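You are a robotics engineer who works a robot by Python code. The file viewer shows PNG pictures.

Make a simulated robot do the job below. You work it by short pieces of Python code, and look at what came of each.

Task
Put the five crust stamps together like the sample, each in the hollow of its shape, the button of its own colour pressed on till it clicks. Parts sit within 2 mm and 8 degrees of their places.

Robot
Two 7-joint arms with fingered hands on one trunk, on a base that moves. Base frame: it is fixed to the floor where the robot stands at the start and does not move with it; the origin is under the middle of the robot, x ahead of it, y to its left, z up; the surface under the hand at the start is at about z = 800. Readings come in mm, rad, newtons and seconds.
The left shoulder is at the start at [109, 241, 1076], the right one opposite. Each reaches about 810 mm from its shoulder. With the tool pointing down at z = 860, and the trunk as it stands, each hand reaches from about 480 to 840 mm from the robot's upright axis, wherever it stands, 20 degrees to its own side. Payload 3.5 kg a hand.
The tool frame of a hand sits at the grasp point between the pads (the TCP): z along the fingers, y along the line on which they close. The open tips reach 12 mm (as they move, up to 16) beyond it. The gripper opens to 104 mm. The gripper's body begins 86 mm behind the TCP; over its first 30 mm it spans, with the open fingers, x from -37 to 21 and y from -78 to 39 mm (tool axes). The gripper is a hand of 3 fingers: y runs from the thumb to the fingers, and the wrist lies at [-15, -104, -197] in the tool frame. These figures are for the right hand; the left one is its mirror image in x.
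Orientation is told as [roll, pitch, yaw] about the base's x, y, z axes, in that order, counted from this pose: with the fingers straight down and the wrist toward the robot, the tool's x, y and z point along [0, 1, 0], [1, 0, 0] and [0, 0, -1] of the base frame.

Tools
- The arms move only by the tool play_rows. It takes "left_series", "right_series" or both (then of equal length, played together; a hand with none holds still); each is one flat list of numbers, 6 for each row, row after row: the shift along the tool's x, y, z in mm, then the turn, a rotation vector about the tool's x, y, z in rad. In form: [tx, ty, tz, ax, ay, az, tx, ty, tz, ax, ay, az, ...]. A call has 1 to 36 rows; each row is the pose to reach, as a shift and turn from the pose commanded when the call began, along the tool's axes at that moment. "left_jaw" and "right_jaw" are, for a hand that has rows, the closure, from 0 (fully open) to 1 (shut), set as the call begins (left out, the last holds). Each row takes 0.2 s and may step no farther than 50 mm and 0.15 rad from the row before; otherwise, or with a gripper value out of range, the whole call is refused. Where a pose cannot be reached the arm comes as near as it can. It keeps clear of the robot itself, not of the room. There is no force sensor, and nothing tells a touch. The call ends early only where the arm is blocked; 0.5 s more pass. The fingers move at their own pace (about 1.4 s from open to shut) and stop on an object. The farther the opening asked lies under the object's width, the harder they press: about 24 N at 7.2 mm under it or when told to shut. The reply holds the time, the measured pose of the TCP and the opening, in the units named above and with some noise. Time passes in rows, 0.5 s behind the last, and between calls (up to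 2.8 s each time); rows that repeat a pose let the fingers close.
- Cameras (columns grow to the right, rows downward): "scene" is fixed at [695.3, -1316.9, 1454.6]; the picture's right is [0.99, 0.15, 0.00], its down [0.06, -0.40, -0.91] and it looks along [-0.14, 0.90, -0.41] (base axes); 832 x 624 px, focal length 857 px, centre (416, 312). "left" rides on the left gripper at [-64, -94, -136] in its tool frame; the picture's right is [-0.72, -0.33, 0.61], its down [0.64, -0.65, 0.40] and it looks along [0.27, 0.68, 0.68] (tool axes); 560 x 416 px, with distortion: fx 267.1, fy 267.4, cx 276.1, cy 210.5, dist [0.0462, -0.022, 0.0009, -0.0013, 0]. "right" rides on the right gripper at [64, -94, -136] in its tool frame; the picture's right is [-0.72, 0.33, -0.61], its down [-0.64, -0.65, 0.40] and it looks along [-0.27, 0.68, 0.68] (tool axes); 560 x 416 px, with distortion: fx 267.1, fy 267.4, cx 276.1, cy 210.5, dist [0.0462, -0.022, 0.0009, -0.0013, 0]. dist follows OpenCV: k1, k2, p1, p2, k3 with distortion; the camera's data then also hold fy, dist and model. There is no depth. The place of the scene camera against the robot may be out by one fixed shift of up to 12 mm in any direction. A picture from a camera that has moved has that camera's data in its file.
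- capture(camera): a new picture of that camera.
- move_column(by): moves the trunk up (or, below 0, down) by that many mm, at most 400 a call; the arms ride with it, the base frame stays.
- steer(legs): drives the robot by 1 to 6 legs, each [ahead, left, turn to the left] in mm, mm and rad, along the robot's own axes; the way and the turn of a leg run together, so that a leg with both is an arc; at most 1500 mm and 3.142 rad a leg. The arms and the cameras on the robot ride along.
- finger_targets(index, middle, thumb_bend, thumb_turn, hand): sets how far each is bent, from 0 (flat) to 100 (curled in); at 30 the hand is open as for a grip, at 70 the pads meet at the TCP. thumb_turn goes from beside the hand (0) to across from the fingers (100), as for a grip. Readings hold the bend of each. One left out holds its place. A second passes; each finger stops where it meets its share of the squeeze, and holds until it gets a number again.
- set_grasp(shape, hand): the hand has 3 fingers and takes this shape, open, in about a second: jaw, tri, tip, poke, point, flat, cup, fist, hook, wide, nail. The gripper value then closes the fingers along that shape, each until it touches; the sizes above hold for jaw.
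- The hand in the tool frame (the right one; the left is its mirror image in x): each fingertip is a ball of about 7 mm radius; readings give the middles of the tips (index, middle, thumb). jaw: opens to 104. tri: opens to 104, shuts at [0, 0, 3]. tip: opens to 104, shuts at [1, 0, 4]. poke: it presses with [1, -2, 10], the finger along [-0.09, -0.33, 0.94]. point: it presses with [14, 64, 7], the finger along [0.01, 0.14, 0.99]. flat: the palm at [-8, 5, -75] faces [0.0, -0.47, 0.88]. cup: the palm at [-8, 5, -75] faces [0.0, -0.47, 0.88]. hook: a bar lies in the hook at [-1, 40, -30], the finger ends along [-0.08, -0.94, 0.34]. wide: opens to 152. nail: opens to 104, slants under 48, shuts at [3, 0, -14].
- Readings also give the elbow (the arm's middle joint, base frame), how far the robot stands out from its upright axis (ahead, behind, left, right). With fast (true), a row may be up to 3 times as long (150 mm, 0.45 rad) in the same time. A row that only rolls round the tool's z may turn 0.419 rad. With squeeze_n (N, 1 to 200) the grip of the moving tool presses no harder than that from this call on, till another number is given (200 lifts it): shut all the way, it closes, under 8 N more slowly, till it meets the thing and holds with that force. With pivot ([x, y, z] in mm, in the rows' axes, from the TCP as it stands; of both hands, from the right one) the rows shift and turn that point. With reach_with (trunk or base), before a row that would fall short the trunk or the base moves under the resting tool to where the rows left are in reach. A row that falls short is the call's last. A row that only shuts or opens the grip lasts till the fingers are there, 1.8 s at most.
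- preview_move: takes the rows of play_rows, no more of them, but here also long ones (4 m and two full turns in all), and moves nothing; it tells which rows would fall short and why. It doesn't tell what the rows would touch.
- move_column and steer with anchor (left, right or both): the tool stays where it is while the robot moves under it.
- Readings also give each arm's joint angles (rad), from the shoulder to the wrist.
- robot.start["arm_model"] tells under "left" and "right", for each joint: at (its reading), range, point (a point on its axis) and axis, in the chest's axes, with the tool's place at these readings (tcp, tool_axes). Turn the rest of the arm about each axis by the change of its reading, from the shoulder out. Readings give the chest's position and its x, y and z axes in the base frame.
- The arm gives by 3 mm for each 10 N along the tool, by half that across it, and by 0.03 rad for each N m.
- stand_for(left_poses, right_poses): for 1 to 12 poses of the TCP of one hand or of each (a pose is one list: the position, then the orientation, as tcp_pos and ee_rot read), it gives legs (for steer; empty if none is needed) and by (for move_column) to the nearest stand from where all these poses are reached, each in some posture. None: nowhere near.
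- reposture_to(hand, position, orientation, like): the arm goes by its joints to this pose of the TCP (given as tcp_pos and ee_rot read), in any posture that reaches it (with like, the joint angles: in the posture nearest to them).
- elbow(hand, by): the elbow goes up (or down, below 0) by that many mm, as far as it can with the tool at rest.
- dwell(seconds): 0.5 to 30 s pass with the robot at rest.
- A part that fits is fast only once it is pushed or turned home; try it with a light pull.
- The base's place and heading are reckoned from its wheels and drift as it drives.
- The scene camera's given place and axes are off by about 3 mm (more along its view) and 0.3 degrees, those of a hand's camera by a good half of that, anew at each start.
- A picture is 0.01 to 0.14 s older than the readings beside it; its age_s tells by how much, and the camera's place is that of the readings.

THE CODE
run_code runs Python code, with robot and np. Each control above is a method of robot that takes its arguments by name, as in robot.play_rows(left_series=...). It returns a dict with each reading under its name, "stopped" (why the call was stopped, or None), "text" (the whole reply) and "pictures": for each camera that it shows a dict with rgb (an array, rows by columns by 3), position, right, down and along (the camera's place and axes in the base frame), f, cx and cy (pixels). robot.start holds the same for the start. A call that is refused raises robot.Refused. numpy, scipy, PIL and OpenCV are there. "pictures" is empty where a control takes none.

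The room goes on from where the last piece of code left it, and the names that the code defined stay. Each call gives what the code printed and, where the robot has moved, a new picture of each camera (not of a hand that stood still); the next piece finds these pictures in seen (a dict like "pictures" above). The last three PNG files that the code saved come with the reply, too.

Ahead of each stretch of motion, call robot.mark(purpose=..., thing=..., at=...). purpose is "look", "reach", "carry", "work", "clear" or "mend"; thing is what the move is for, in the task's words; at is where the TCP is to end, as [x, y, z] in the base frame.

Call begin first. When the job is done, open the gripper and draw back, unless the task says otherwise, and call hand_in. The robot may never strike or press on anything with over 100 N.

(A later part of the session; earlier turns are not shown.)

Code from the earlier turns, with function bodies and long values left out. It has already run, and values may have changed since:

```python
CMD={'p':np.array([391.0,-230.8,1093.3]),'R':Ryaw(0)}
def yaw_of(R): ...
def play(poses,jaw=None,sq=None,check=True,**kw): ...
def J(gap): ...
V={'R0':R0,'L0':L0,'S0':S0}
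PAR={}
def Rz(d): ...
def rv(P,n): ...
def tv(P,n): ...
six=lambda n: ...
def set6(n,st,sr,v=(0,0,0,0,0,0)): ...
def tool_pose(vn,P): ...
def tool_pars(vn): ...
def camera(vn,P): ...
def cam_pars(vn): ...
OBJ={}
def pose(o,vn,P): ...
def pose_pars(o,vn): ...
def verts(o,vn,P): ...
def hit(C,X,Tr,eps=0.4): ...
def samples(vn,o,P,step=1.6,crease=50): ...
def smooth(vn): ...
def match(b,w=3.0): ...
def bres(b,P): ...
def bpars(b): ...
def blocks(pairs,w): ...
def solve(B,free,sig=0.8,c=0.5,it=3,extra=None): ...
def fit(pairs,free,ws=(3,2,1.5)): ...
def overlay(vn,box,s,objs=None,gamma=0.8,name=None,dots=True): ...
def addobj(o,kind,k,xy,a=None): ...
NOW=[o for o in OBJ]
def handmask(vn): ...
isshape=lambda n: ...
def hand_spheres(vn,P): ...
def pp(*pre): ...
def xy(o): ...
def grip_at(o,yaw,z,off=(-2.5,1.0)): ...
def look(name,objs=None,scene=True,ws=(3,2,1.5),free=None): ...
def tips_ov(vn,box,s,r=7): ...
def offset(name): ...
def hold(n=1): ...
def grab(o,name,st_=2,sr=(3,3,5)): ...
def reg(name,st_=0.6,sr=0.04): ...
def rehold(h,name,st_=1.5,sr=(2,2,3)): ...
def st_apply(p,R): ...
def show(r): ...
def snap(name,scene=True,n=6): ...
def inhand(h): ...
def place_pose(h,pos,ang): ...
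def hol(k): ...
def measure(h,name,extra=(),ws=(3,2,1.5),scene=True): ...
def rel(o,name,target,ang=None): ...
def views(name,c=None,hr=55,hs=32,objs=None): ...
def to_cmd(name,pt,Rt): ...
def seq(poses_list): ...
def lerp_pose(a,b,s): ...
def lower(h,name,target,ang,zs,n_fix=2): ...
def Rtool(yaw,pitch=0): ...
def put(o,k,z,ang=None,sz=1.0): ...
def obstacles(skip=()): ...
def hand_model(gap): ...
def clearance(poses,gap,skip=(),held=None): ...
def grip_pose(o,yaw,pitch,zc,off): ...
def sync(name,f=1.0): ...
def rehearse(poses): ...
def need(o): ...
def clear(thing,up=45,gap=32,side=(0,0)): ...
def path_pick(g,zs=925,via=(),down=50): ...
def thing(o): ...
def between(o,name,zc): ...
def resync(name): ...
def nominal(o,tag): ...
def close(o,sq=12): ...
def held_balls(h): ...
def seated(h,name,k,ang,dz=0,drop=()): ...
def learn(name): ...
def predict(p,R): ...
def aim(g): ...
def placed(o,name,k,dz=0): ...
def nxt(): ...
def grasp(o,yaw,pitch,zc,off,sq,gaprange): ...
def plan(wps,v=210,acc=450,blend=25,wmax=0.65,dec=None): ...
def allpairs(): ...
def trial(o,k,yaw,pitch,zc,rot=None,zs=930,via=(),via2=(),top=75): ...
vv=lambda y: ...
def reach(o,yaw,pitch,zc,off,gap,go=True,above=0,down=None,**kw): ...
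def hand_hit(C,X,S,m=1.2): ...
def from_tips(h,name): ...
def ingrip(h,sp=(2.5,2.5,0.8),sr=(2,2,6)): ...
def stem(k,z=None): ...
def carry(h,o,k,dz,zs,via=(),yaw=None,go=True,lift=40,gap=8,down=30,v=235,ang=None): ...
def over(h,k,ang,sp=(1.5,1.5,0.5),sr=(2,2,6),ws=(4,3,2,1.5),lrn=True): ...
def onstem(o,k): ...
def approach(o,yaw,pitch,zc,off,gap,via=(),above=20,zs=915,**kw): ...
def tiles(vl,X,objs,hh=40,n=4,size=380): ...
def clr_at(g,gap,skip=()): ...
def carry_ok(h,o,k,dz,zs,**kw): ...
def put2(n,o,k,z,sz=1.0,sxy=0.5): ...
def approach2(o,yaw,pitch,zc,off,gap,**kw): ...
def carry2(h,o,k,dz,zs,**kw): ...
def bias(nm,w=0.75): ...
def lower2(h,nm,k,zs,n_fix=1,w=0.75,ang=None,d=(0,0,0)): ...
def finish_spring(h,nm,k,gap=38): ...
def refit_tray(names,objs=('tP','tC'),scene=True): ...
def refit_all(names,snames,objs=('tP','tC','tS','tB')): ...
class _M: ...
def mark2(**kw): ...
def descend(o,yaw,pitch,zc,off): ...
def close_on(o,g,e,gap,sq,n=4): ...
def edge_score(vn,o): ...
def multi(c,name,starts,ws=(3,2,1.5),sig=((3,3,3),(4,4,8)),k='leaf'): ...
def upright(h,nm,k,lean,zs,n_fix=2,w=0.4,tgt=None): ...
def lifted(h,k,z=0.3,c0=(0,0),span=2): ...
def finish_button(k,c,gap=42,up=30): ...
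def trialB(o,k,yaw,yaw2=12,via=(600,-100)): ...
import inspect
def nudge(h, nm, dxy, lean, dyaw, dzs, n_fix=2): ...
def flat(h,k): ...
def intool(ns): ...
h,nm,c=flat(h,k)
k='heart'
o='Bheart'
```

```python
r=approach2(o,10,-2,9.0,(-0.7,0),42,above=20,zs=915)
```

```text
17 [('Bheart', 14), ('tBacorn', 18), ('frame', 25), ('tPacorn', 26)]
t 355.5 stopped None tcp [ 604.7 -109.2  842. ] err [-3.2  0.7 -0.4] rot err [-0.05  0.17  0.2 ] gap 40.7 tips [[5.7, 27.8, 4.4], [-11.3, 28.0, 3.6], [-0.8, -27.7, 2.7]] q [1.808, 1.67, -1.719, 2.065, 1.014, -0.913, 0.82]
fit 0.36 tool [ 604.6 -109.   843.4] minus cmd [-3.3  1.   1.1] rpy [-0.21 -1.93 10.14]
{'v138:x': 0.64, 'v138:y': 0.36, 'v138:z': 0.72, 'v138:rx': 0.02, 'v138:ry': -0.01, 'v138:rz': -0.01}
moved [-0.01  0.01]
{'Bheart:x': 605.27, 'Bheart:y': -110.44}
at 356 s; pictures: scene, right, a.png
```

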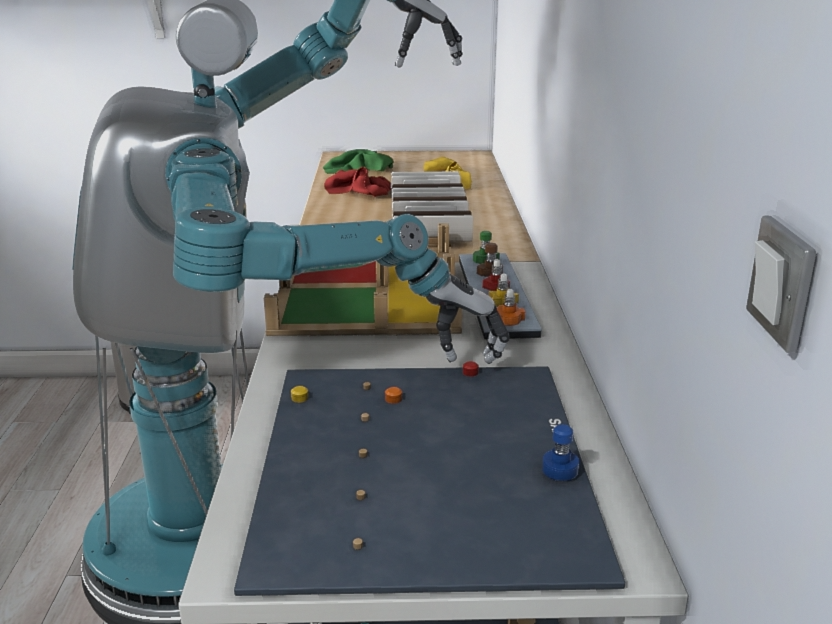

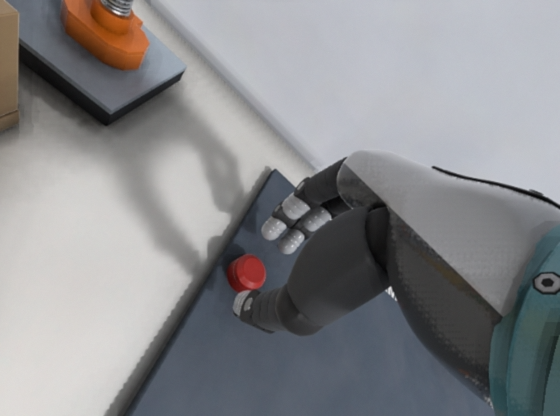

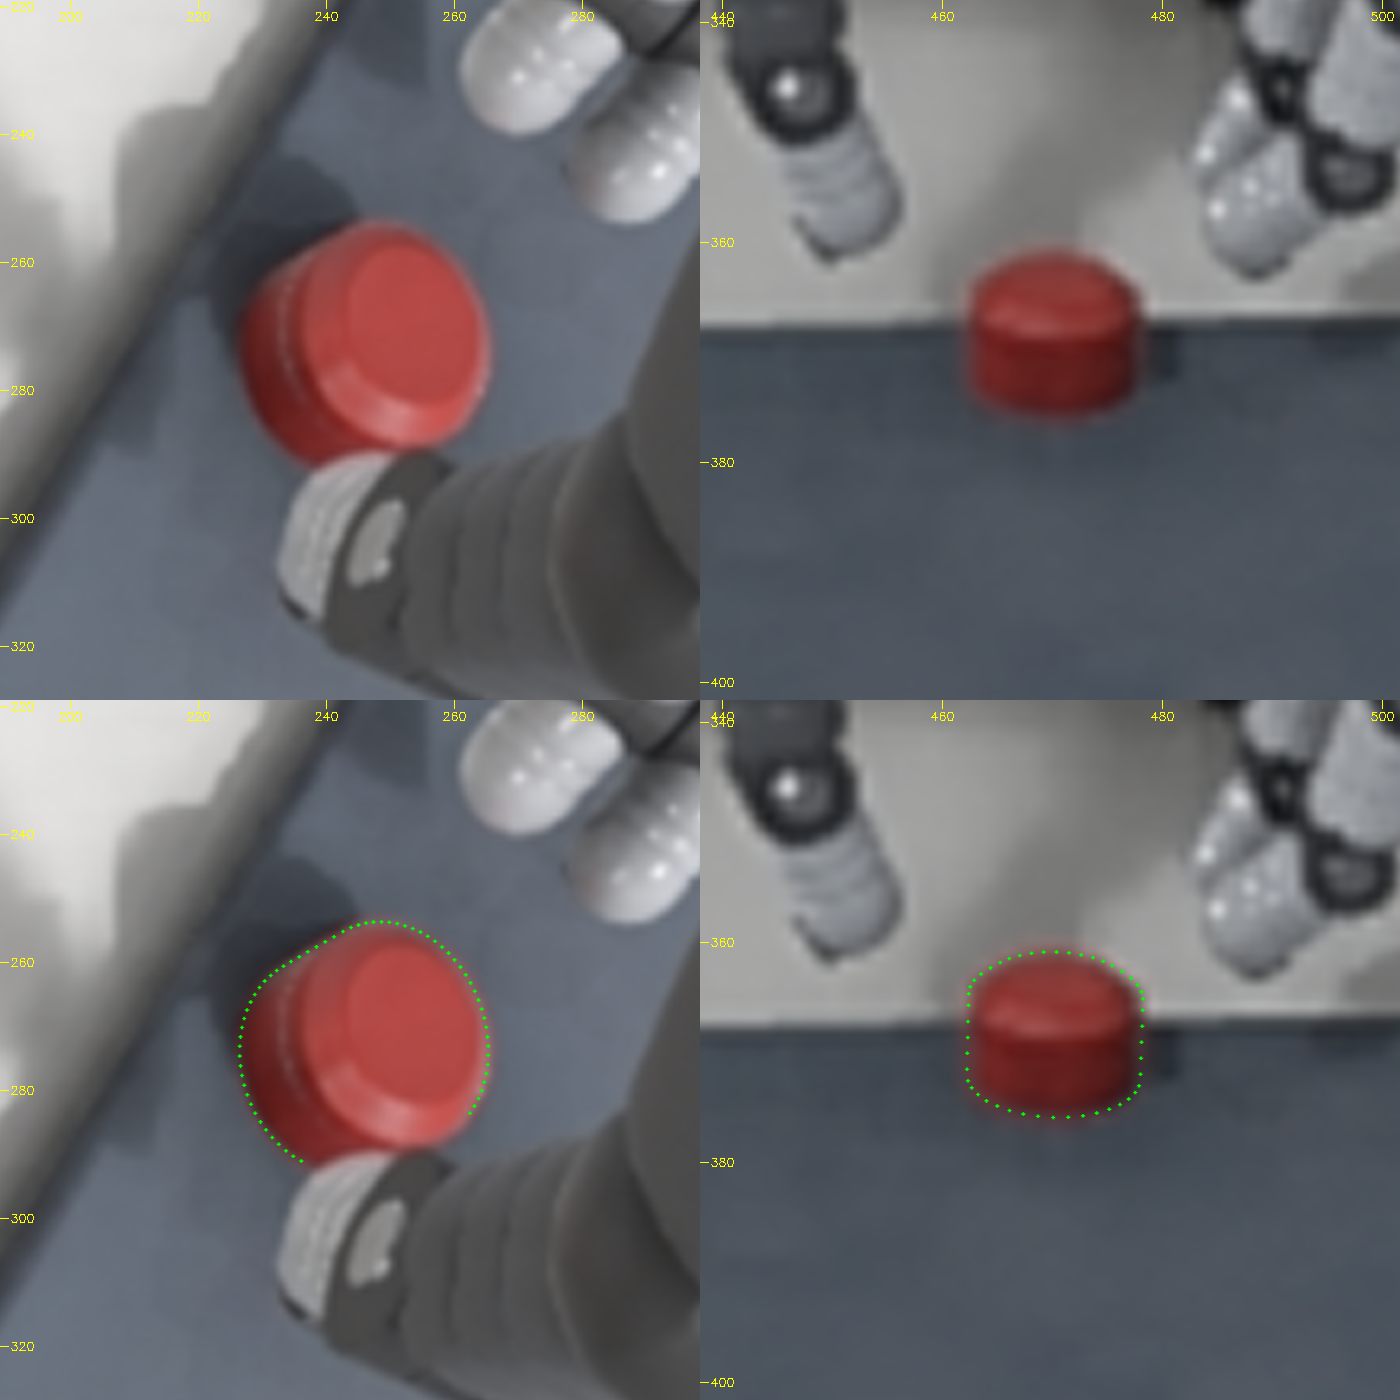

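```python
g,e=descend(o,10,-2,9.0,(-0.9,-0.5))
```

```text
offset [-3.3  1.   1.1] predicted [-2.9  0.2  0.7]
t 356.8 stopped None tcp [ 606.2 -110.9  822.7] err [-2.4 -0.8  0.6] rot err [-0.05  0.17  0.2 ] gap 41.0 tips [[5.7, 27.8, 4.4], [-11.3, 28.0, 3.6], [-0.8, -27.7, 2.7]] q [1.768, 1.658, -1.751, 2.044, 0.965, -0.853, 0.855]
fit 0.22 tool [ 605.8 -110.7  823.6] minus cmd [-2.8 -0.6  1.5] rpy [-0.12 -2.02 10.18]
{'v139:x': -0.69, 'v139:y': -1.02, 'v139:z': -0.41, 'v139:rx': -0.02, 'v139:ry': 0.0, 'v139:rz': 0.02}
offset [-2.8 -0.6  1.5] predicted [-2.9  0.3  0.8]
Bheart in tool [ 0.35 -0.66  3.87]
to correct [-0.35  1.2  -0.57]
at 357 s; pictures: scene, right, a.png
```

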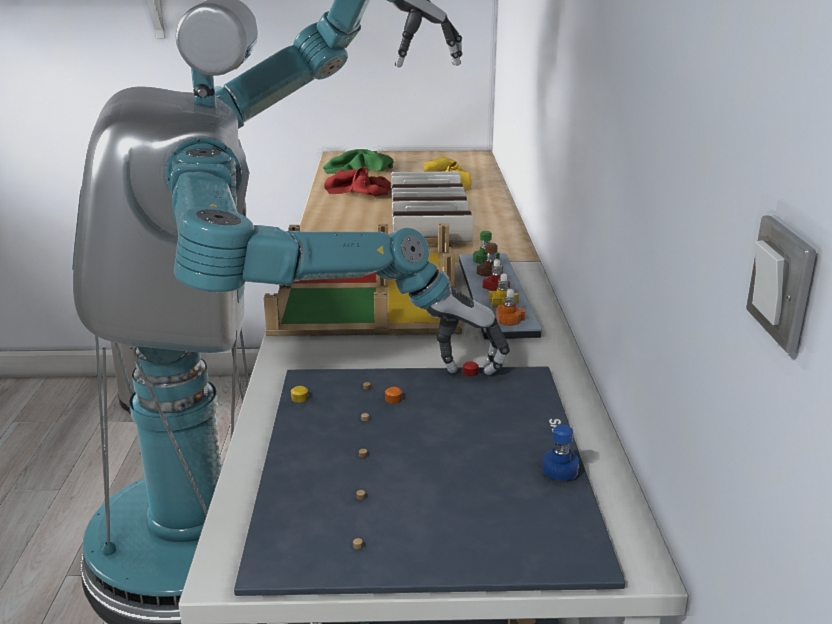

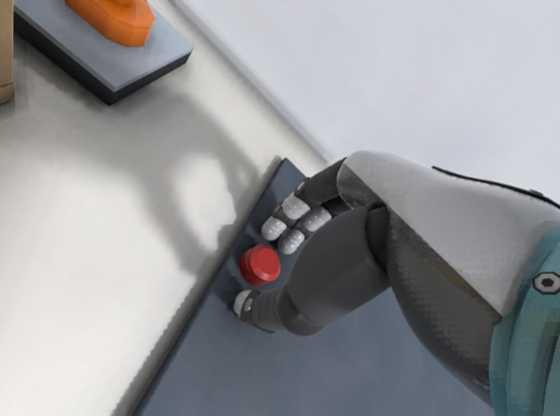

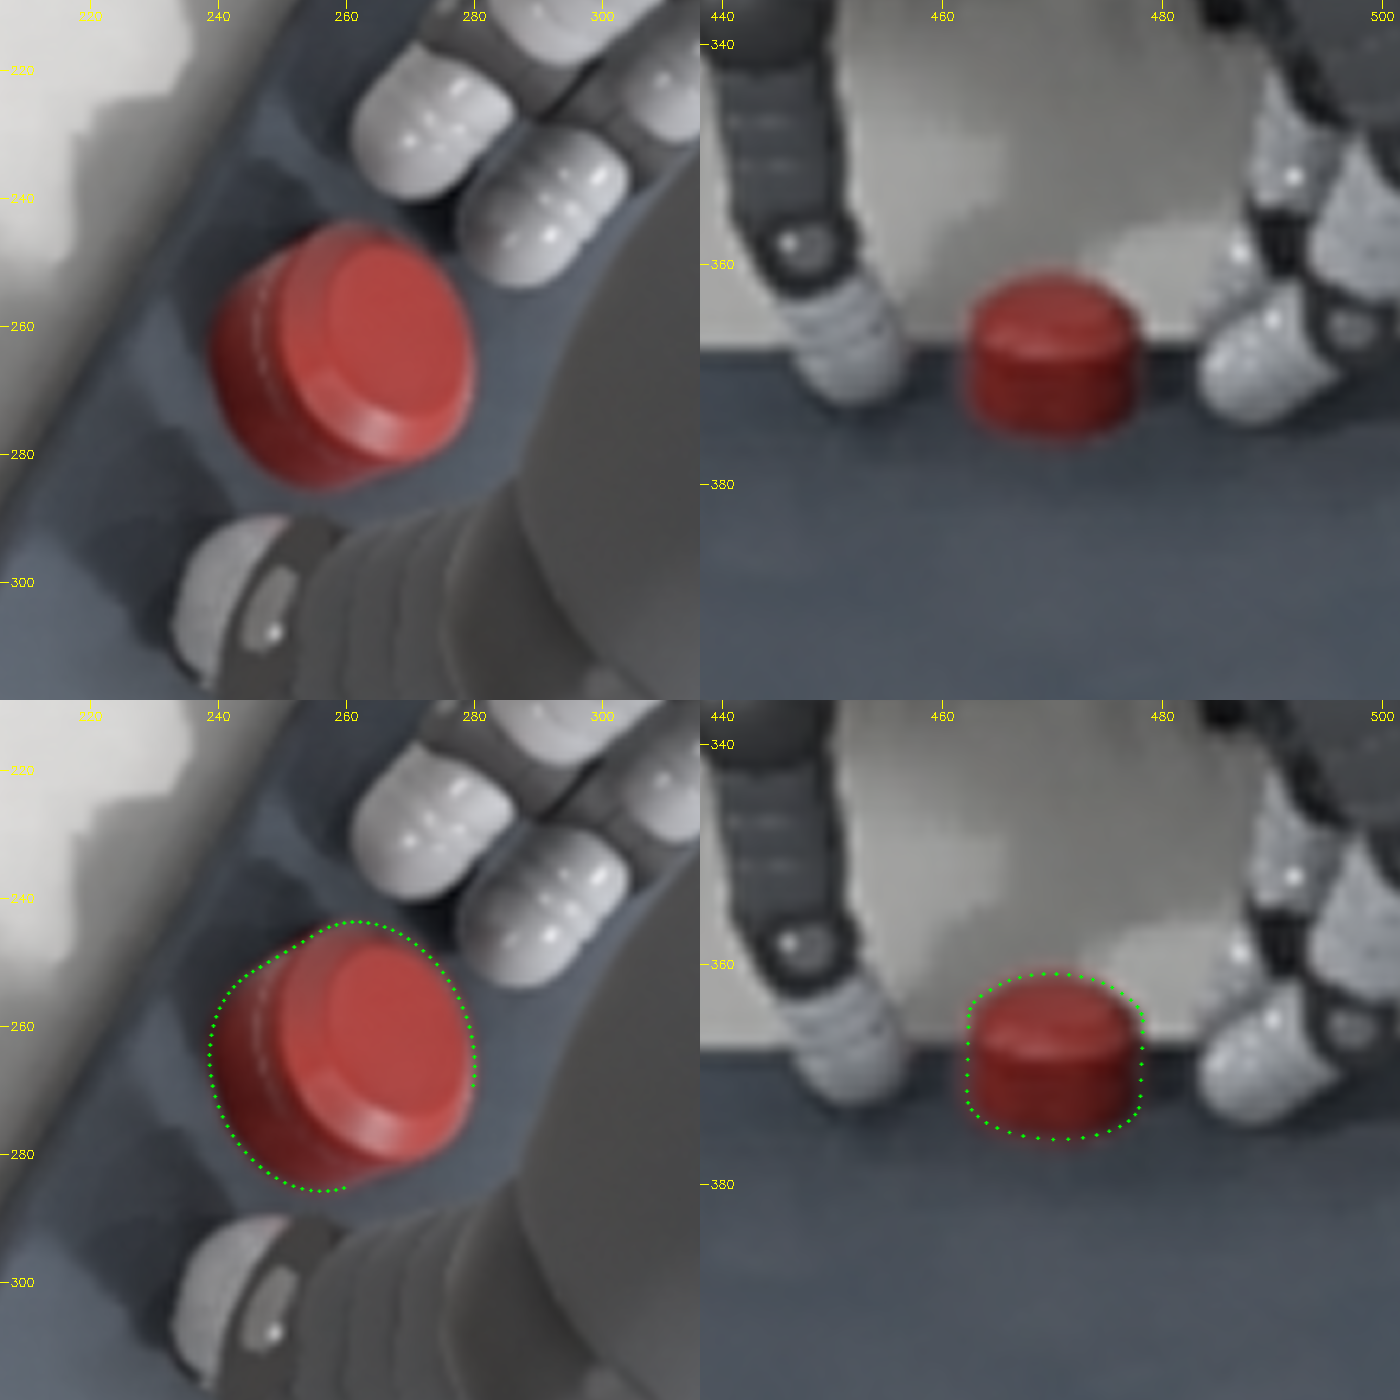

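```python
h=close_on(o,g,e,16,8,n=3)
h=ingrip(h,sr=(2,2,0))
```

```text
t 357.9 stopped None tcp [ 607.  -111.1  821.1] err [-1.3 -2.1 -0.5] rot err [-0.05  0.17  0.2 ] gap 22.5 tips [[5.4, 16.3, 3.0], [-10.8, 17.4, 3.6], [0.2, -17.5, 2.8]] q [1.766, 1.656, -1.751, 2.046, 0.96, -0.852, 0.862]
fit 0.23 tool [ 606.3 -109.1  822.5] minus cmd [-2.  -0.1  0.9] rpy [-0.13 -2.03 10.29]
{'v140:x': 0.36, 'v140:y': -0.79, 'v140:z': 0.18, 'v140:rx': 0.0, 'v140:ry': -0.0, 'v140:rz': -0.01}
axis from tips [-3.5  0.4]
{'hBheart140:x': -0.41, 'hBheart140:y': -1.12, 'hBheart140:z': -12.4, 'hBheart140:rx': 0.07, 'hBheart140:ry': 1.89, 'hBheart140:rz': -10.0}
fit 0.26 sd [0.38, 0.26, 0.39, 1.66, 1.8, 0.0]
at 358 s; pictures: scene, right, a.png
```

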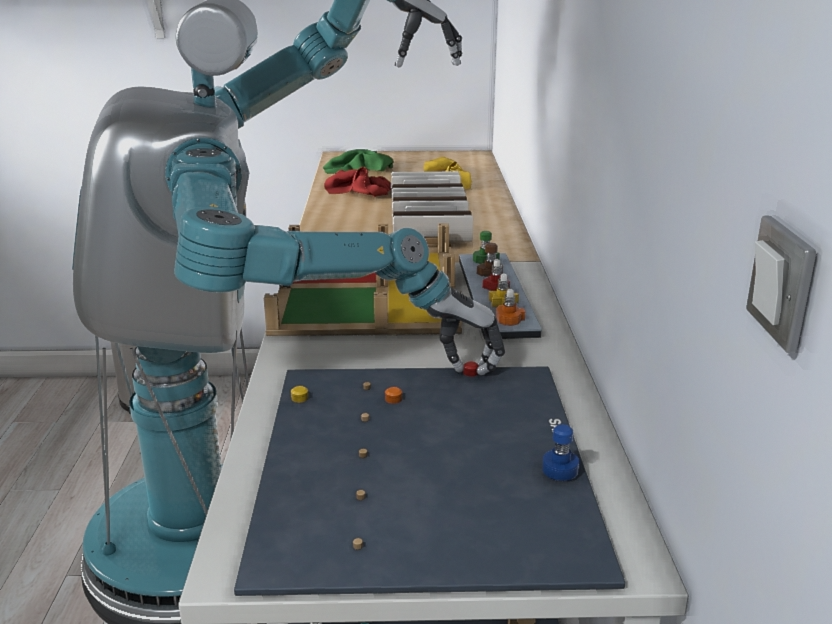

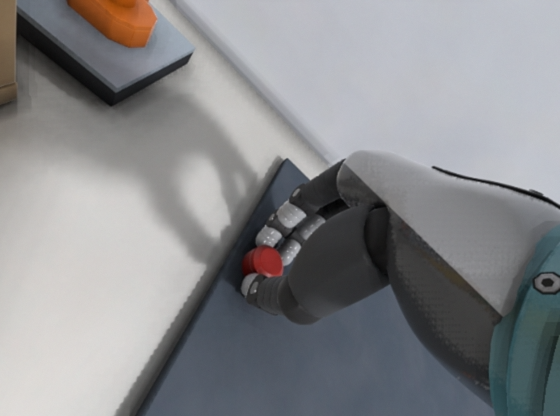

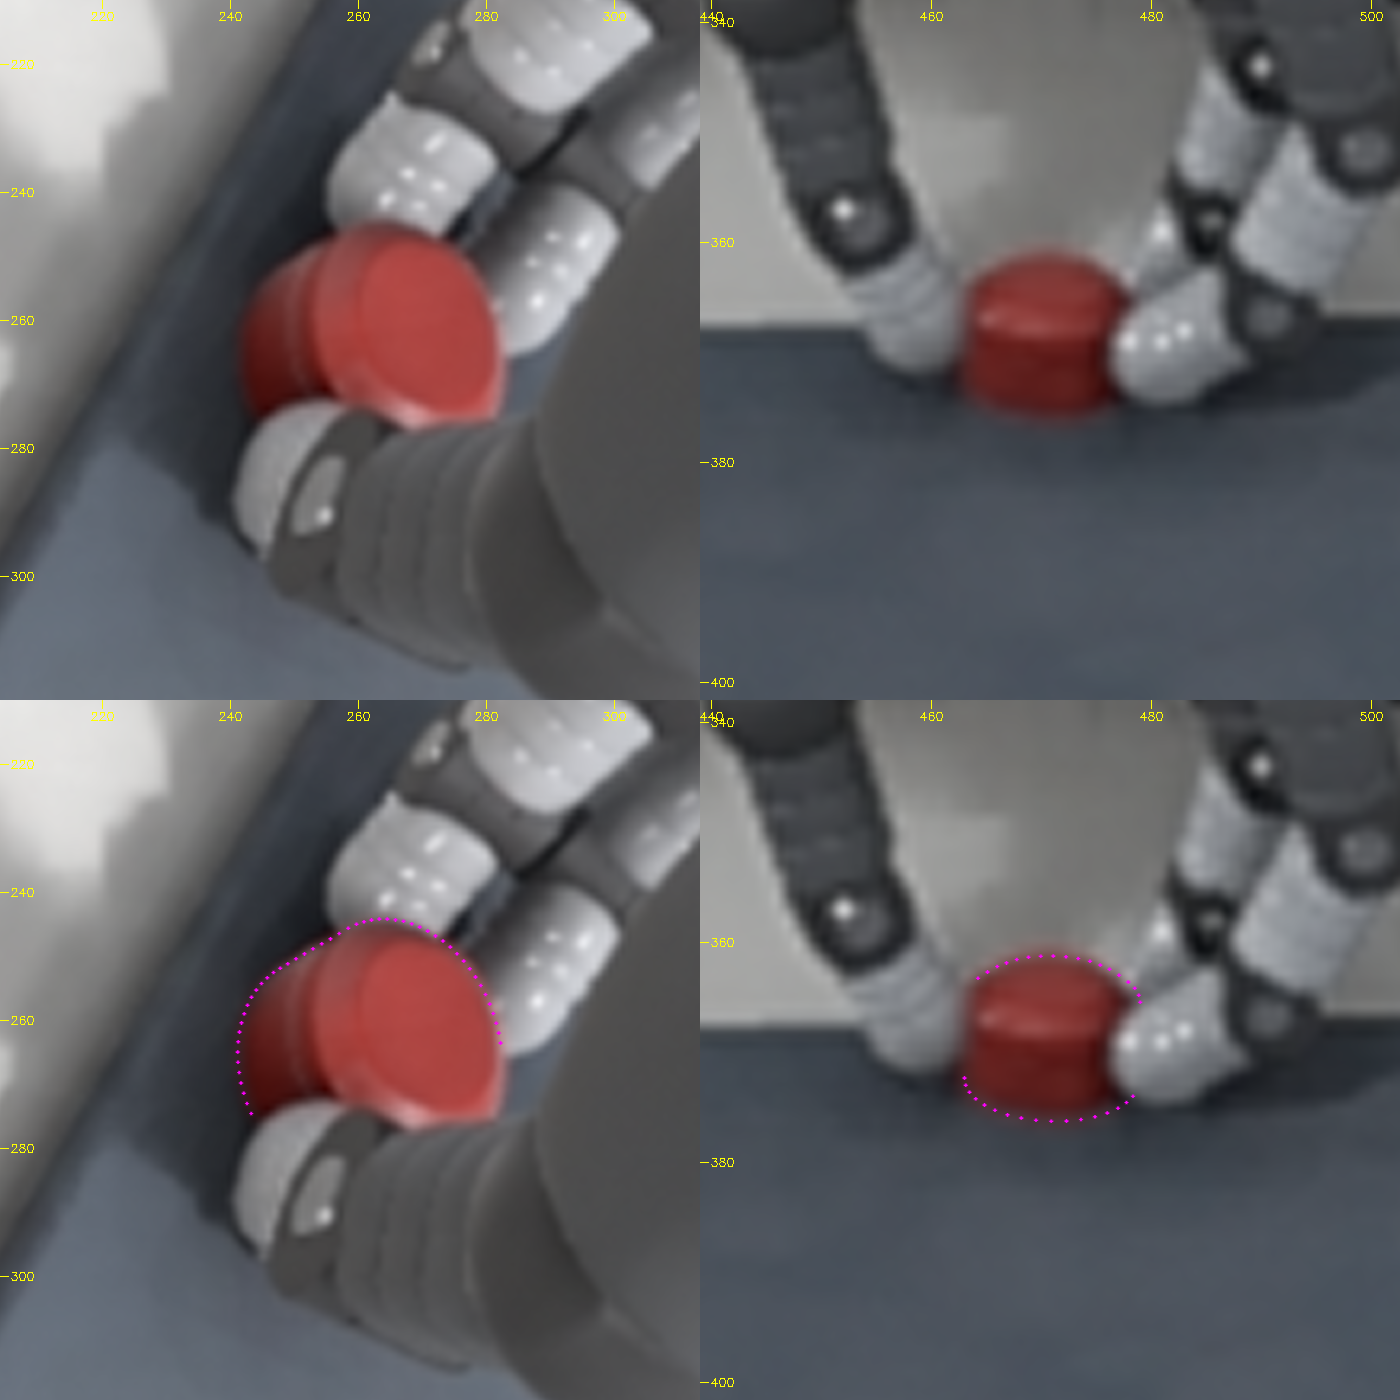

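```python
print(V['R140'].keys())
for n in range(110,141):
    v=V.get('R'+str(n))
    if v is not None and 'tips' in v: print(n,np.round(v['tips'],1).tolist(),v['cmd'][0].round(0))
```

```text
dict_keys(['position', 'right', 'down', 'along', 'f', 'cx', 'cy', 'fy', 'dist', 'model', 'age_s', 'rgb', 'cmd', 'read', 'stand', 'sm'])
at 358 s; pictures: none, as the robot has not moved
```

```python
rd=V['R140']['read'];print(type(rd),list(rd.keys()) if isinstance(rd,dict) else rd)
for n in range(108,141):
    v=V.get('R'+str(n))
    if v is None: continue
    rd=v['read']
    if isinstance(rd,dict):
        print(n,v['cmd'][0].round(0),{k_:np.round(x,1).tolist() if not isinstance(x,dict) else x for k_,x in rd.items() if 'right' in k_ and ('tip' in k_ or 'open' in k_ or 'gap' in k_ or 'jaw' in k_)})
```

```text
<class 'dict'> ['stopped', 'text', 'clock', 'left_tcp_pos', 'left_ee_rot', 'left_finger_gap', 'left_shape', 'left_bend', 'left_fingertips', 'left_joint angles', 'left_elbow', 'right_tcp_pos', 'right_ee_rot', 'right_finger_gap', 'right_shape', 'right_bend', 'right_fingertips', 'right_joint angles', 'right_elbow', "right joints allow a turn about the tool's z of", 'trunk travel left (down, up)', 'robot x, y, heading', 'stands out', 'chest position', 'chest axes']
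108 [ 679. -210.  822.] {'right_finger_gap': 18.8, 'right_fingertips': [[6.4, 15.1, 4.7], [-11.4, 15.5, 3.7], [-0.2, -17.7, 2.7]]}
109 [ 679. -210.  834.] {'right_finger_gap': 17.4, 'right_fingertips': [[7.4, 15.6, 4.4], [-11.1, 14.5, 3.7], [1.1, -19.4, 2.2]]}
110 [597. 374. 891.] {'right_finger_gap': 19.3, 'right_fingertips': [[6.5, 15.7, 4.1], [-10.8, 15.7, 3.3], [-0.5, -19.1, 2.4]]}
111 [595. 375. 888.] {'right_finger_gap': 19.3, 'right_fingertips': [[6.5, 15.7, 4.1], [-10.8, 15.7, 3.3], [-0.5, -19.1, 2.4]]}
112 [596. 376. 880.] {'right_finger_gap': 19.3, 'right_fingertips': [[6.5, 15.7, 4.1], [-10.8, 15.7, 3.3], [-0.5, -19.1, 2.4]]}
113 [596. 375. 874.] {'right_finger_gap': 17.2, 'right_fingertips': [[6.2, 15.8, 5.1], [-11.6, 14.8, 3.2], [-0.5, -19.1, 2.4]]}
114 [596. 375. 868.] {'right_finger_gap': 16.8, 'right_fingertips': [[7.2, 13.5, 3.6], [-11.2, 13.4, 2.7], [0.5, -17.0, 3.0]]}
115 [596. 375. 885.] {'right_finger_gap': 17.2, 'right_fingertips': [[6.6, 14.2, 3.9], [-10.1, 13.8, 3.3], [1.7, -18.8, 2.7]]}
116 [597. 375. 881.] {'right_finger_gap': 18.3, 'right_fingertips': [[5.5, 12.5, 4.4], [-11.0, 15.3, 2.6], [0.2, -19.2, 3.5]]}
117 [596. 375. 890.] {'right_finger_gap': 16.9, 'right_fingertips': [[6.5, 14.0, 3.7], [-11.0, 15.3, 2.6], [0.2, -19.2, 3.5]]}
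118 [596. 375. 886.] {'right_finger_gap': 16.9, 'right_fingertips': [[6.5, 14.0, 3.7], [-11.0, 15.3, 2.6], [0.2, -19.2, 3.5]]}
119 [596. 375. 875.] {'right_finger_gap': 17.0, 'right_fingertips': [[6.5, 14.0, 3.7], [-11.0, 15.3, 2.6], [0.2, -19.2, 3.5]]}
120 [596. 375. 905.] {'right_finger_gap': 41.0, 'right_fingertips': [[6.3, 28.0, 4.4], [-11.4, 28.1, 4.6], [-0.8, -28.9, 3.3]]}
121 [ 423. -558.  842.] {'right_finger_gap': 41.0, 'right_fingertips': [[6.3, 28.0, 4.4], [-11.4, 28.1, 4.6], [-0.8, -28.9, 3.3]]}
122 [ 422. -559.  823.] {'right_finger_gap': 41.1, 'right_fingertips': [[6.3, 28.0, 4.4], [-11.4, 28.1, 4.6], [-0.8, -28.9, 3.3]]}
123 [ 422. -558.  822.] {'right_finger_gap': 21.6, 'right_fingertips': [[5.1, 17.1, 4.1], [-10.3, 16.9, 2.9], [-0.4, -16.5, 2.2]]}
124 [610. 302. 890.] {'right_finger_gap': 20.2, 'right_fingertips': [[5.1, 17.1, 4.1], [-10.3, 16.9, 2.9], [0.1, -16.8, 2.9]]}
125 [611. 303. 880.] {'right_finger_gap': 20.4, 'right_fingertips': [[5.1, 17.1, 4.1], [-10.8, 15.6, 2.8], [0.1, -16.8, 2.9]]}
126 [610. 302. 867.] {'right_finger_gap': 19.3, 'right_fingertips': [[5.6, 15.5, 3.6], [-10.7, 14.5, 3.3], [-0.4, -15.2, 2.5]]}
127 [610. 302. 889.] {'right_finger_gap': 18.1, 'right_fingertips': [[6.1, 15.4, 4.2], [-11.1, 17.3, 4.2], [0.0, -16.9, 3.2]]}
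128 [611. 304. 887.] {'right_finger_gap': 18.4, 'right_fingertips': [[6.1, 15.4, 4.2], [-10.3, 16.4, 4.1], [0.0, -16.9, 3.2]]}
129 [611. 304. 875.] {'right_finger_gap': 17.3, 'right_fingertips': [[4.8, 14.0, 3.9], [-11.5, 15.4, 5.1], [0.2, -16.0, 3.5]]}
130 [612. 304. 881.] {'right_finger_gap': 18.2, 'right_fingertips': [[5.6, 14.2, 3.4], [-11.4, 15.0, 4.1], [0.2, -16.0, 3.5]]}
131 [611. 304. 879.] {'right_finger_gap': 18.3, 'right_fingertips': [[6.0, 15.1, 2.6], [-11.4, 15.0, 4.1], [0.2, -16.0, 3.5]]}
132 [610. 304. 873.] {'right_finger_gap': 18.2, 'right_fingertips': [[6.0, 13.7, 3.9], [-10.6, 16.2, 3.4], [0.2, -16.0, 3.5]]}
133 [610. 303. 873.] {'right_finger_gap': 18.6, 'right_fingertips': [[6.3, 14.0, 3.5], [-10.7, 15.0, 3.0], [0.2, -16.0, 3.5]]}
134 [609. 303. 881.] {'right_finger_gap': 18.0, 'right_fingertips': [[6.4, 15.5, 4.0], [-10.3, 15.7, 4.0], [0.2, -16.0, 3.5]]}
135 [611. 304. 879.] {'right_finger_gap': 18.1, 'right_fingertips': [[6.4, 15.5, 4.0], [-10.3, 15.7, 4.0], [0.2, -16.0, 3.5]]}
136 [610. 304. 873.] {'right_finger_gap': 18.2, 'right_fingertips': [[6.4, 15.5, 4.0], [-10.3, 15.7, 4.0], [0.2, -16.0, 3.5]]}
137 [610. 304. 903.] {'right_finger_gap': 40.7, 'right_fingertips': [[5.7, 27.8, 4.4], [-11.3, 28.0, 3.6], [-0.8, -27.7, 2.7]]}
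138 [ 608. -110.  842.] {'right_finger_gap': 40.7, 'right_fingertips': [[5.7, 27.8, 4.4], [-11.3, 28.0, 3.6], [-0.8, -27.7, 2.7]]}
139 [ 609. -110.  822.] {'right_finger_gap': 41.0, 'right_fingertips': [[5.7, 27.8, 4.4], [-11.3, 28.0, 3.6], [-0.8, -27.7, 2.7]]}
140 [ 608. -109.  822.] {'right_finger_gap': 22.5, 'right_fingertips': [[5.4, 16.3, 3.0], [-10.8, 17.4, 3.6], [0.2, -17.5, 2.8]]}
at 358 s; pictures: none, as the robot has not moved
```

```python
r=carry2(h,o,k,61,914,gap=20,yaw=12,down=20,sq=6,pre=(0.5,1.5))
assert r['right_finger_gap']>12
h,nm=over(h,k,None,sp=(1.5,1.5,0.7),sr=(2,2,0))
```

```text
19 place yaw 12 [('frame', 27), ('tPstar', 29), ('tPpumpkin', 33), ('tSstar', 38)]
t 362.0 stopped None tcp [623.  231.5 890.2] err [-3.4  0.7 -0. ] rot err [ 0.09  0.09 -0.19] gap 19.1 tips [[5.4, 16.3, 3.0], [-10.8, 16.8, 4.1], [0.9, -17.0, 3.0]] q [1.887, 0.628, -1.662, 1.731, 0.955, -1.353, 1.389]
Traceback (most recent call last):
  File "code203", line 2, in <module>
    assert r['right_finger_gap']>12
           ~^^^^^^^^^^^^^^^^^^^^
IndexError: invalid index to scalar variable.
at 362 s; pictures: scene, right
```

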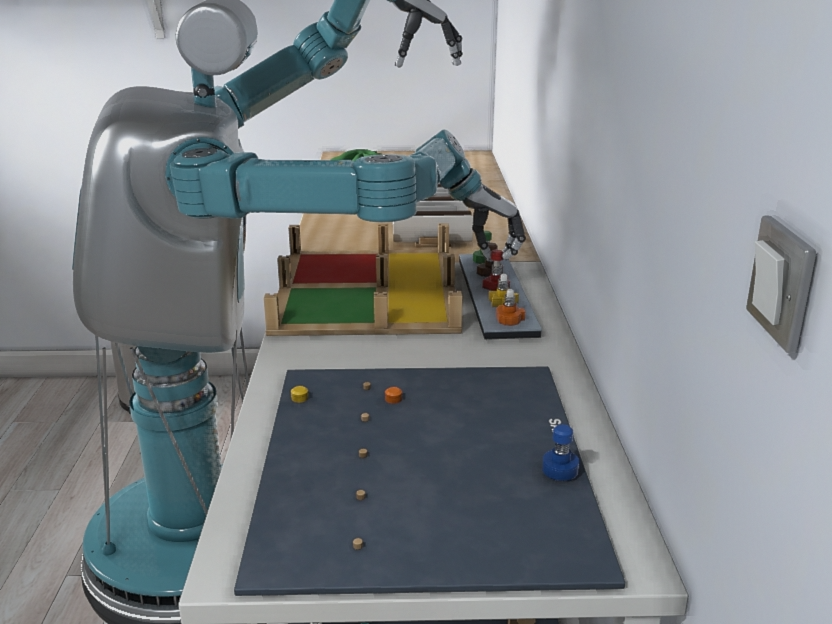

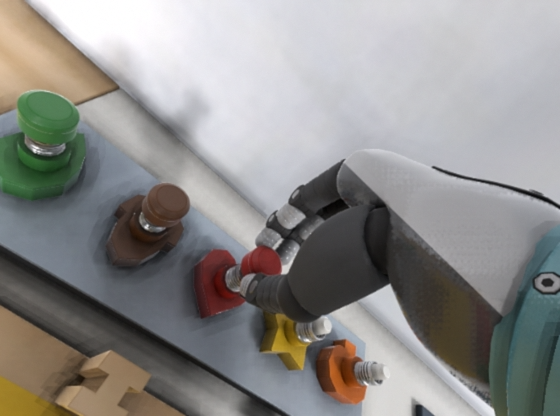

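```python
h,nm=over(h,k,None,sp=(1.5,1.5,0.7),sr=(2,2,0))
for o_ in ('tP','tC','tS'): rel(o_+k,nm,hol(k),PAR['tray:a'])
```

```text
{'hBheart141:x': -1.27, 'hBheart141:y': -1.33, 'hBheart141:z': -12.8, 'hBheart141:rx': -0.62, 'hBheart141:ry': 2.65, 'hBheart141:rz': -10.0}
fit 0.45 sd [0.38, 0.25, 0.39, 1.5, 1.77, 0.0]
hBheart141 off [-1.67  0.25 59.11] lean xy deg [0.55 0.81] turn None
offset [-3.9  1.   0.2] predicted [-3.   0.4  1.6]
tPheart off [-0.    1.17 -4.14] lean xy deg [0.14 0.04] turn 0.04
tCheart off [ 0.42  1.49 -0.13] lean xy deg [ 0.75 -0.07] turn 1.06
tSheart off [-0.14  0.99 29.11] lean xy deg [-0.62 -0.23] turn -12.49
at 362 s; pictures: a.png
```

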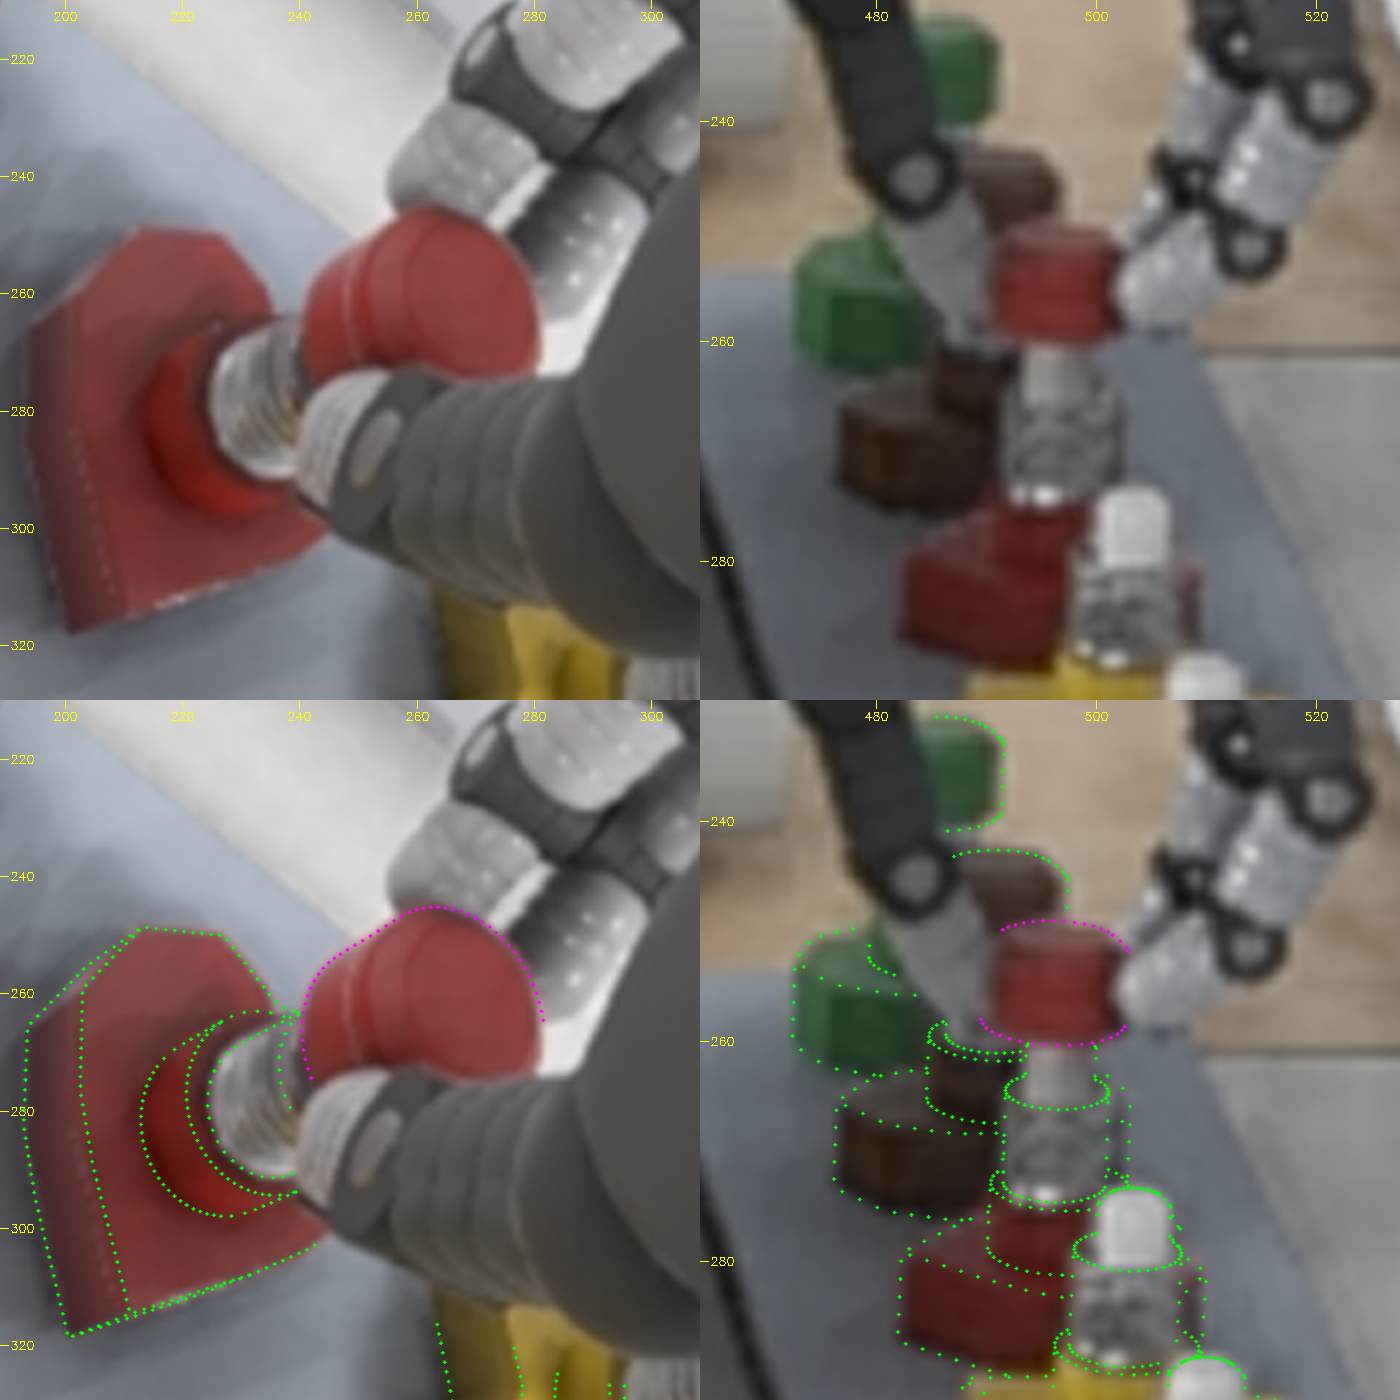

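```python
PAR[h+':ry']=2.1;PAR[h+':rx']=-0.2
ps=lower2(h,nm,k,[58.7,57.5,55.5,53,50],n_fix=1,w=0.55)
print(CMD['p'].round(2),[p.round(2).tolist() for p,R in ps],bias(nm,0.55))
robot.mark(purpose='carry',thing='heart button',at=ps[-1][0].round(1).tolist())
r=play(ps)
h,nm=over(h,k,None,sp=(1,1,1.5),sr=(2,2,0))
```

```text
[626.3  230.81 890.22] [[627.49, 230.83, 889.05], [627.49, 230.83, 887.85], [627.49, 230.83, 885.85], [627.49, 230.83, 883.35], [627.49, 230.83, 880.35]] [-0.4669488   0.32716847 -0.76264984]
t 363.3 stopped None tcp [624.9 231.1 880.7] err [-2.5  0.3  0.3] rot err [-0.28  0.05 -0.08] gap 19.1 tips [[5.4, 16.3, 3.0], [-10.8, 16.8, 4.1], [0.9, -17.0, 3.0]] q [1.887, 0.625, -1.688, 1.721, 0.946, -1.326, 1.398]
{'hBheart142:x': -1.17, 'hBheart142:y': -1.35, 'hBheart142:z': -12.86, 'hBheart142:rx': -0.34, 'hBheart142:ry': 2.62, 'hBheart142:rz': -10.0}
fit 0.5 sd [0.49, 0.3, 0.59, 1.63, 1.81, 0.0]
hBheart142 off [ 0.97  0.34 50.4 ] lean xy deg [0.6  0.53] turn None
offset [-2.5  1.1  1.4] predicted [-3.1  0.4  1.5]
at 363 s; pictures: scene, right, a.png
```

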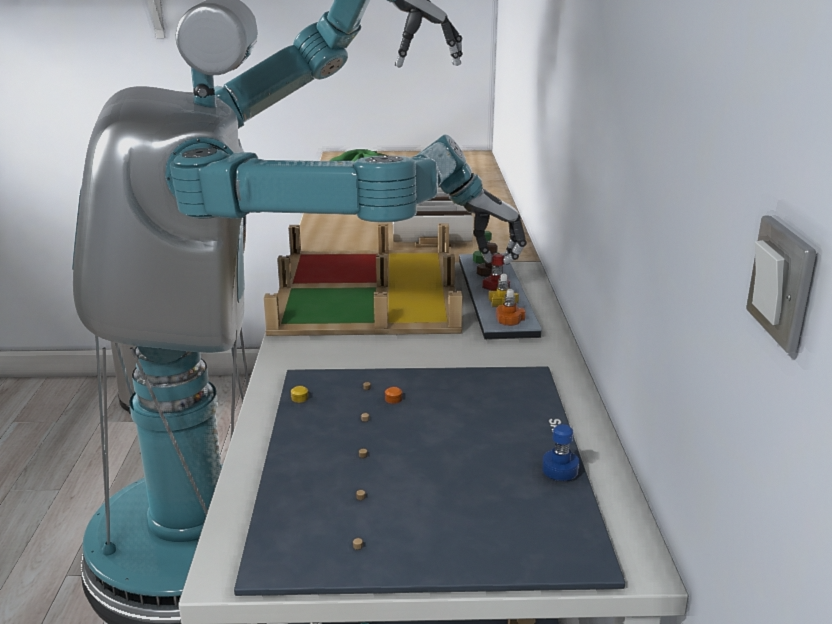

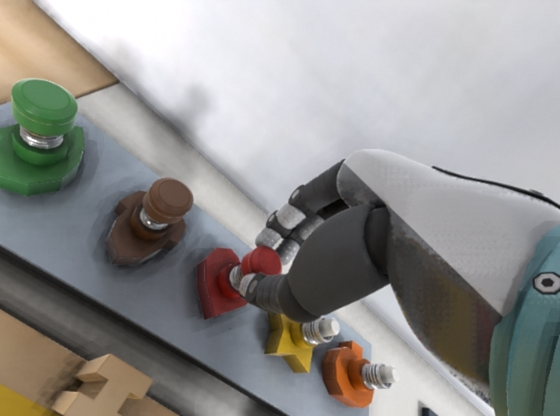

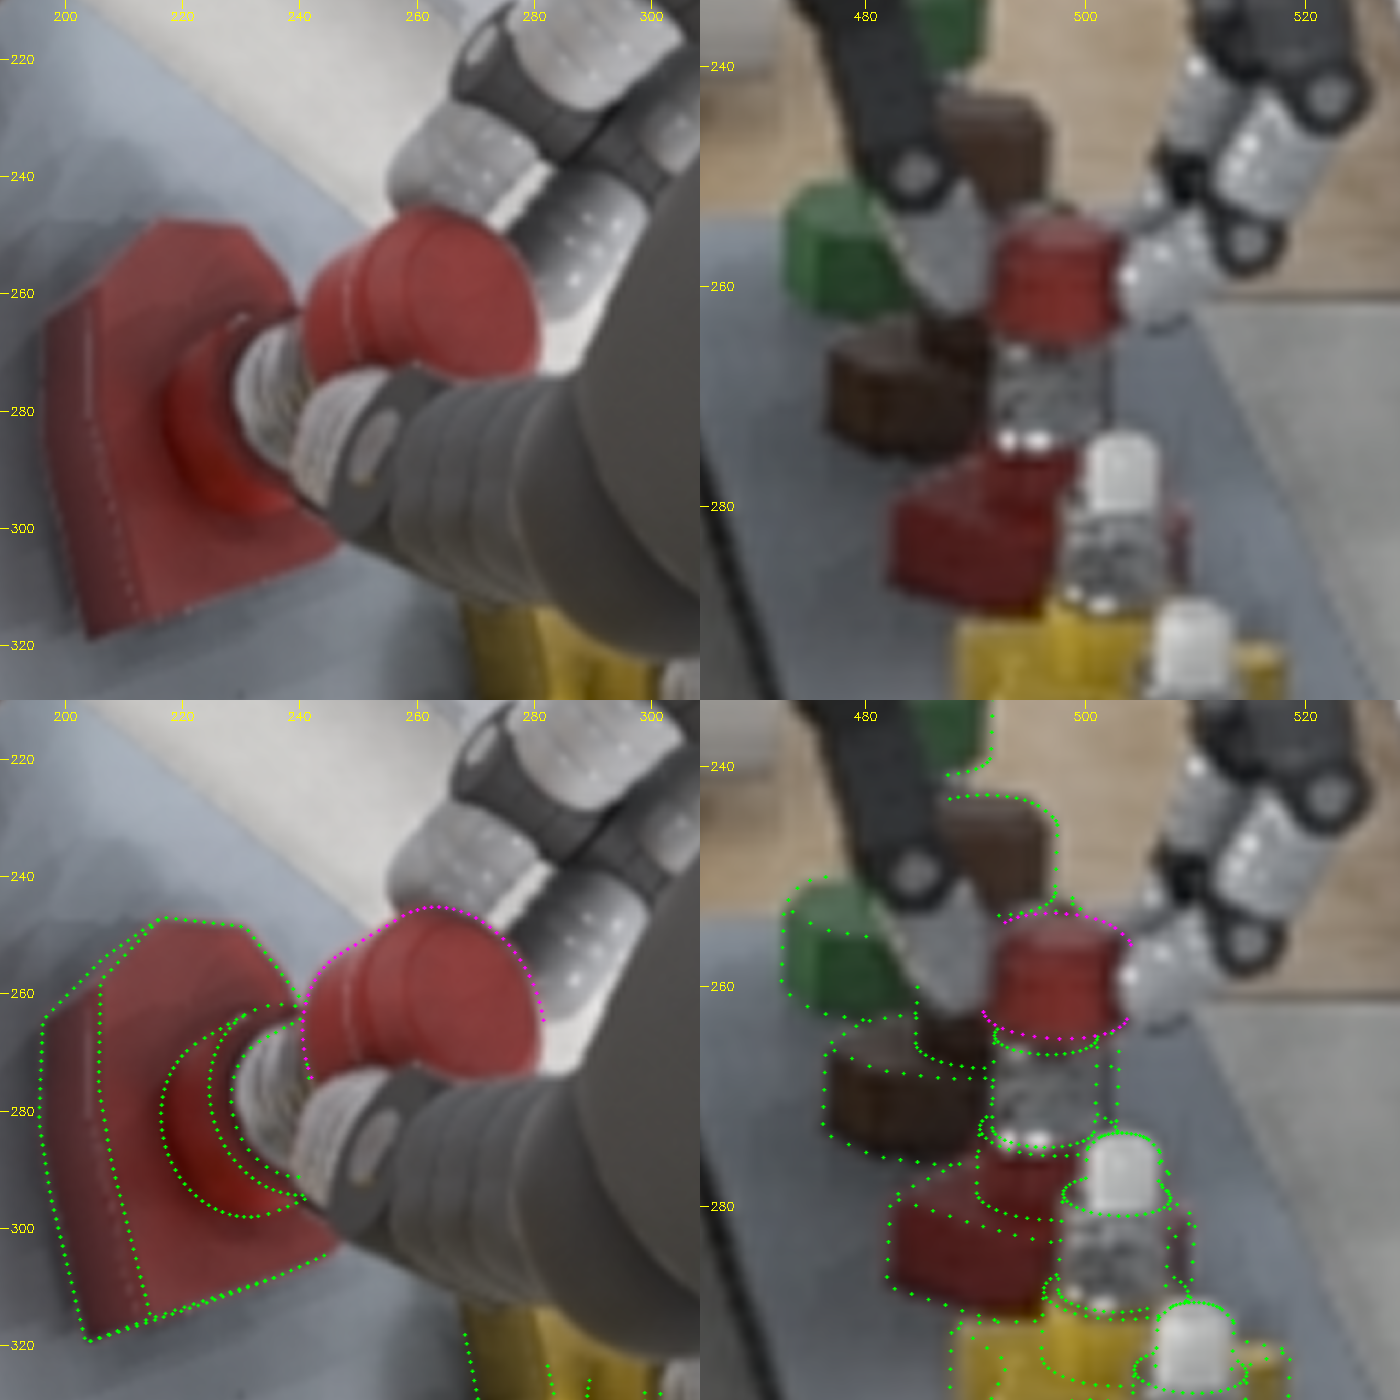

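```python
PAR[h+':ry']=2.2;PAR[h+':rx']=-0.2
ps=lower2(h,nm,k,[49,47,44.5,42,39.5,38],n_fix=1,w=0.4,d=(0.3,-0.3,0))
print(CMD['p'].round(2),[p.round(2).tolist() for p,R in ps])
assert np.linalg.norm((ps[-1][0]-CMD['p'])[:2])<1.5
robot.mark(purpose='work',thing='heart button',at=ps[-1][0].round(1).tolist())
r=play(ps,jaw=J(12.5),sq=20)
h,nm=over(h,k,None,sp=(1,1,3),sr=(3,3,0),lrn=False,ws=(5,4,3,2,1.5))
print(CMD['p'].round(2))
```

```text
[627.49 230.83 880.35] [[626.96, 230.37, 878.89], [626.96, 230.37, 876.89], [626.96, 230.37, 874.39], [626.96, 230.37, 871.89], [626.96, 230.37, 869.39], [626.96, 230.37, 867.89]]
t 364.8 stopped None tcp [624.3 232.  874.8] err [-2.7  1.6  6.9] rot err [ 0.24 -0.32  0.  ] gap 18.6 tips [[6.1, 15.9, 3.4], [-11.6, 13.9, 2.9], [-0.1, -15.6, 1.8]] q [1.866, 0.634, -1.689, 1.735, 0.913, -1.309, 1.421]
{'hBheart143:x': -1.02, 'hBheart143:y': -2.49, 'hBheart143:z': -9.7, 'hBheart143:rx': -0.9, 'hBheart143:ry': 2.71, 'hBheart143:rz': -10.0}
fit 0.5 sd [0.57, 0.35, 0.67, 2.13, 2.41, 0.0]
hBheart143 off [ 0.41 -0.29 47.55] lean xy deg [-0.17  0.14] turn None
offset [-3.   1.8  7.9]
[626.96 230.37 867.89]
at 365 s; pictures: scene, right, a.png
```

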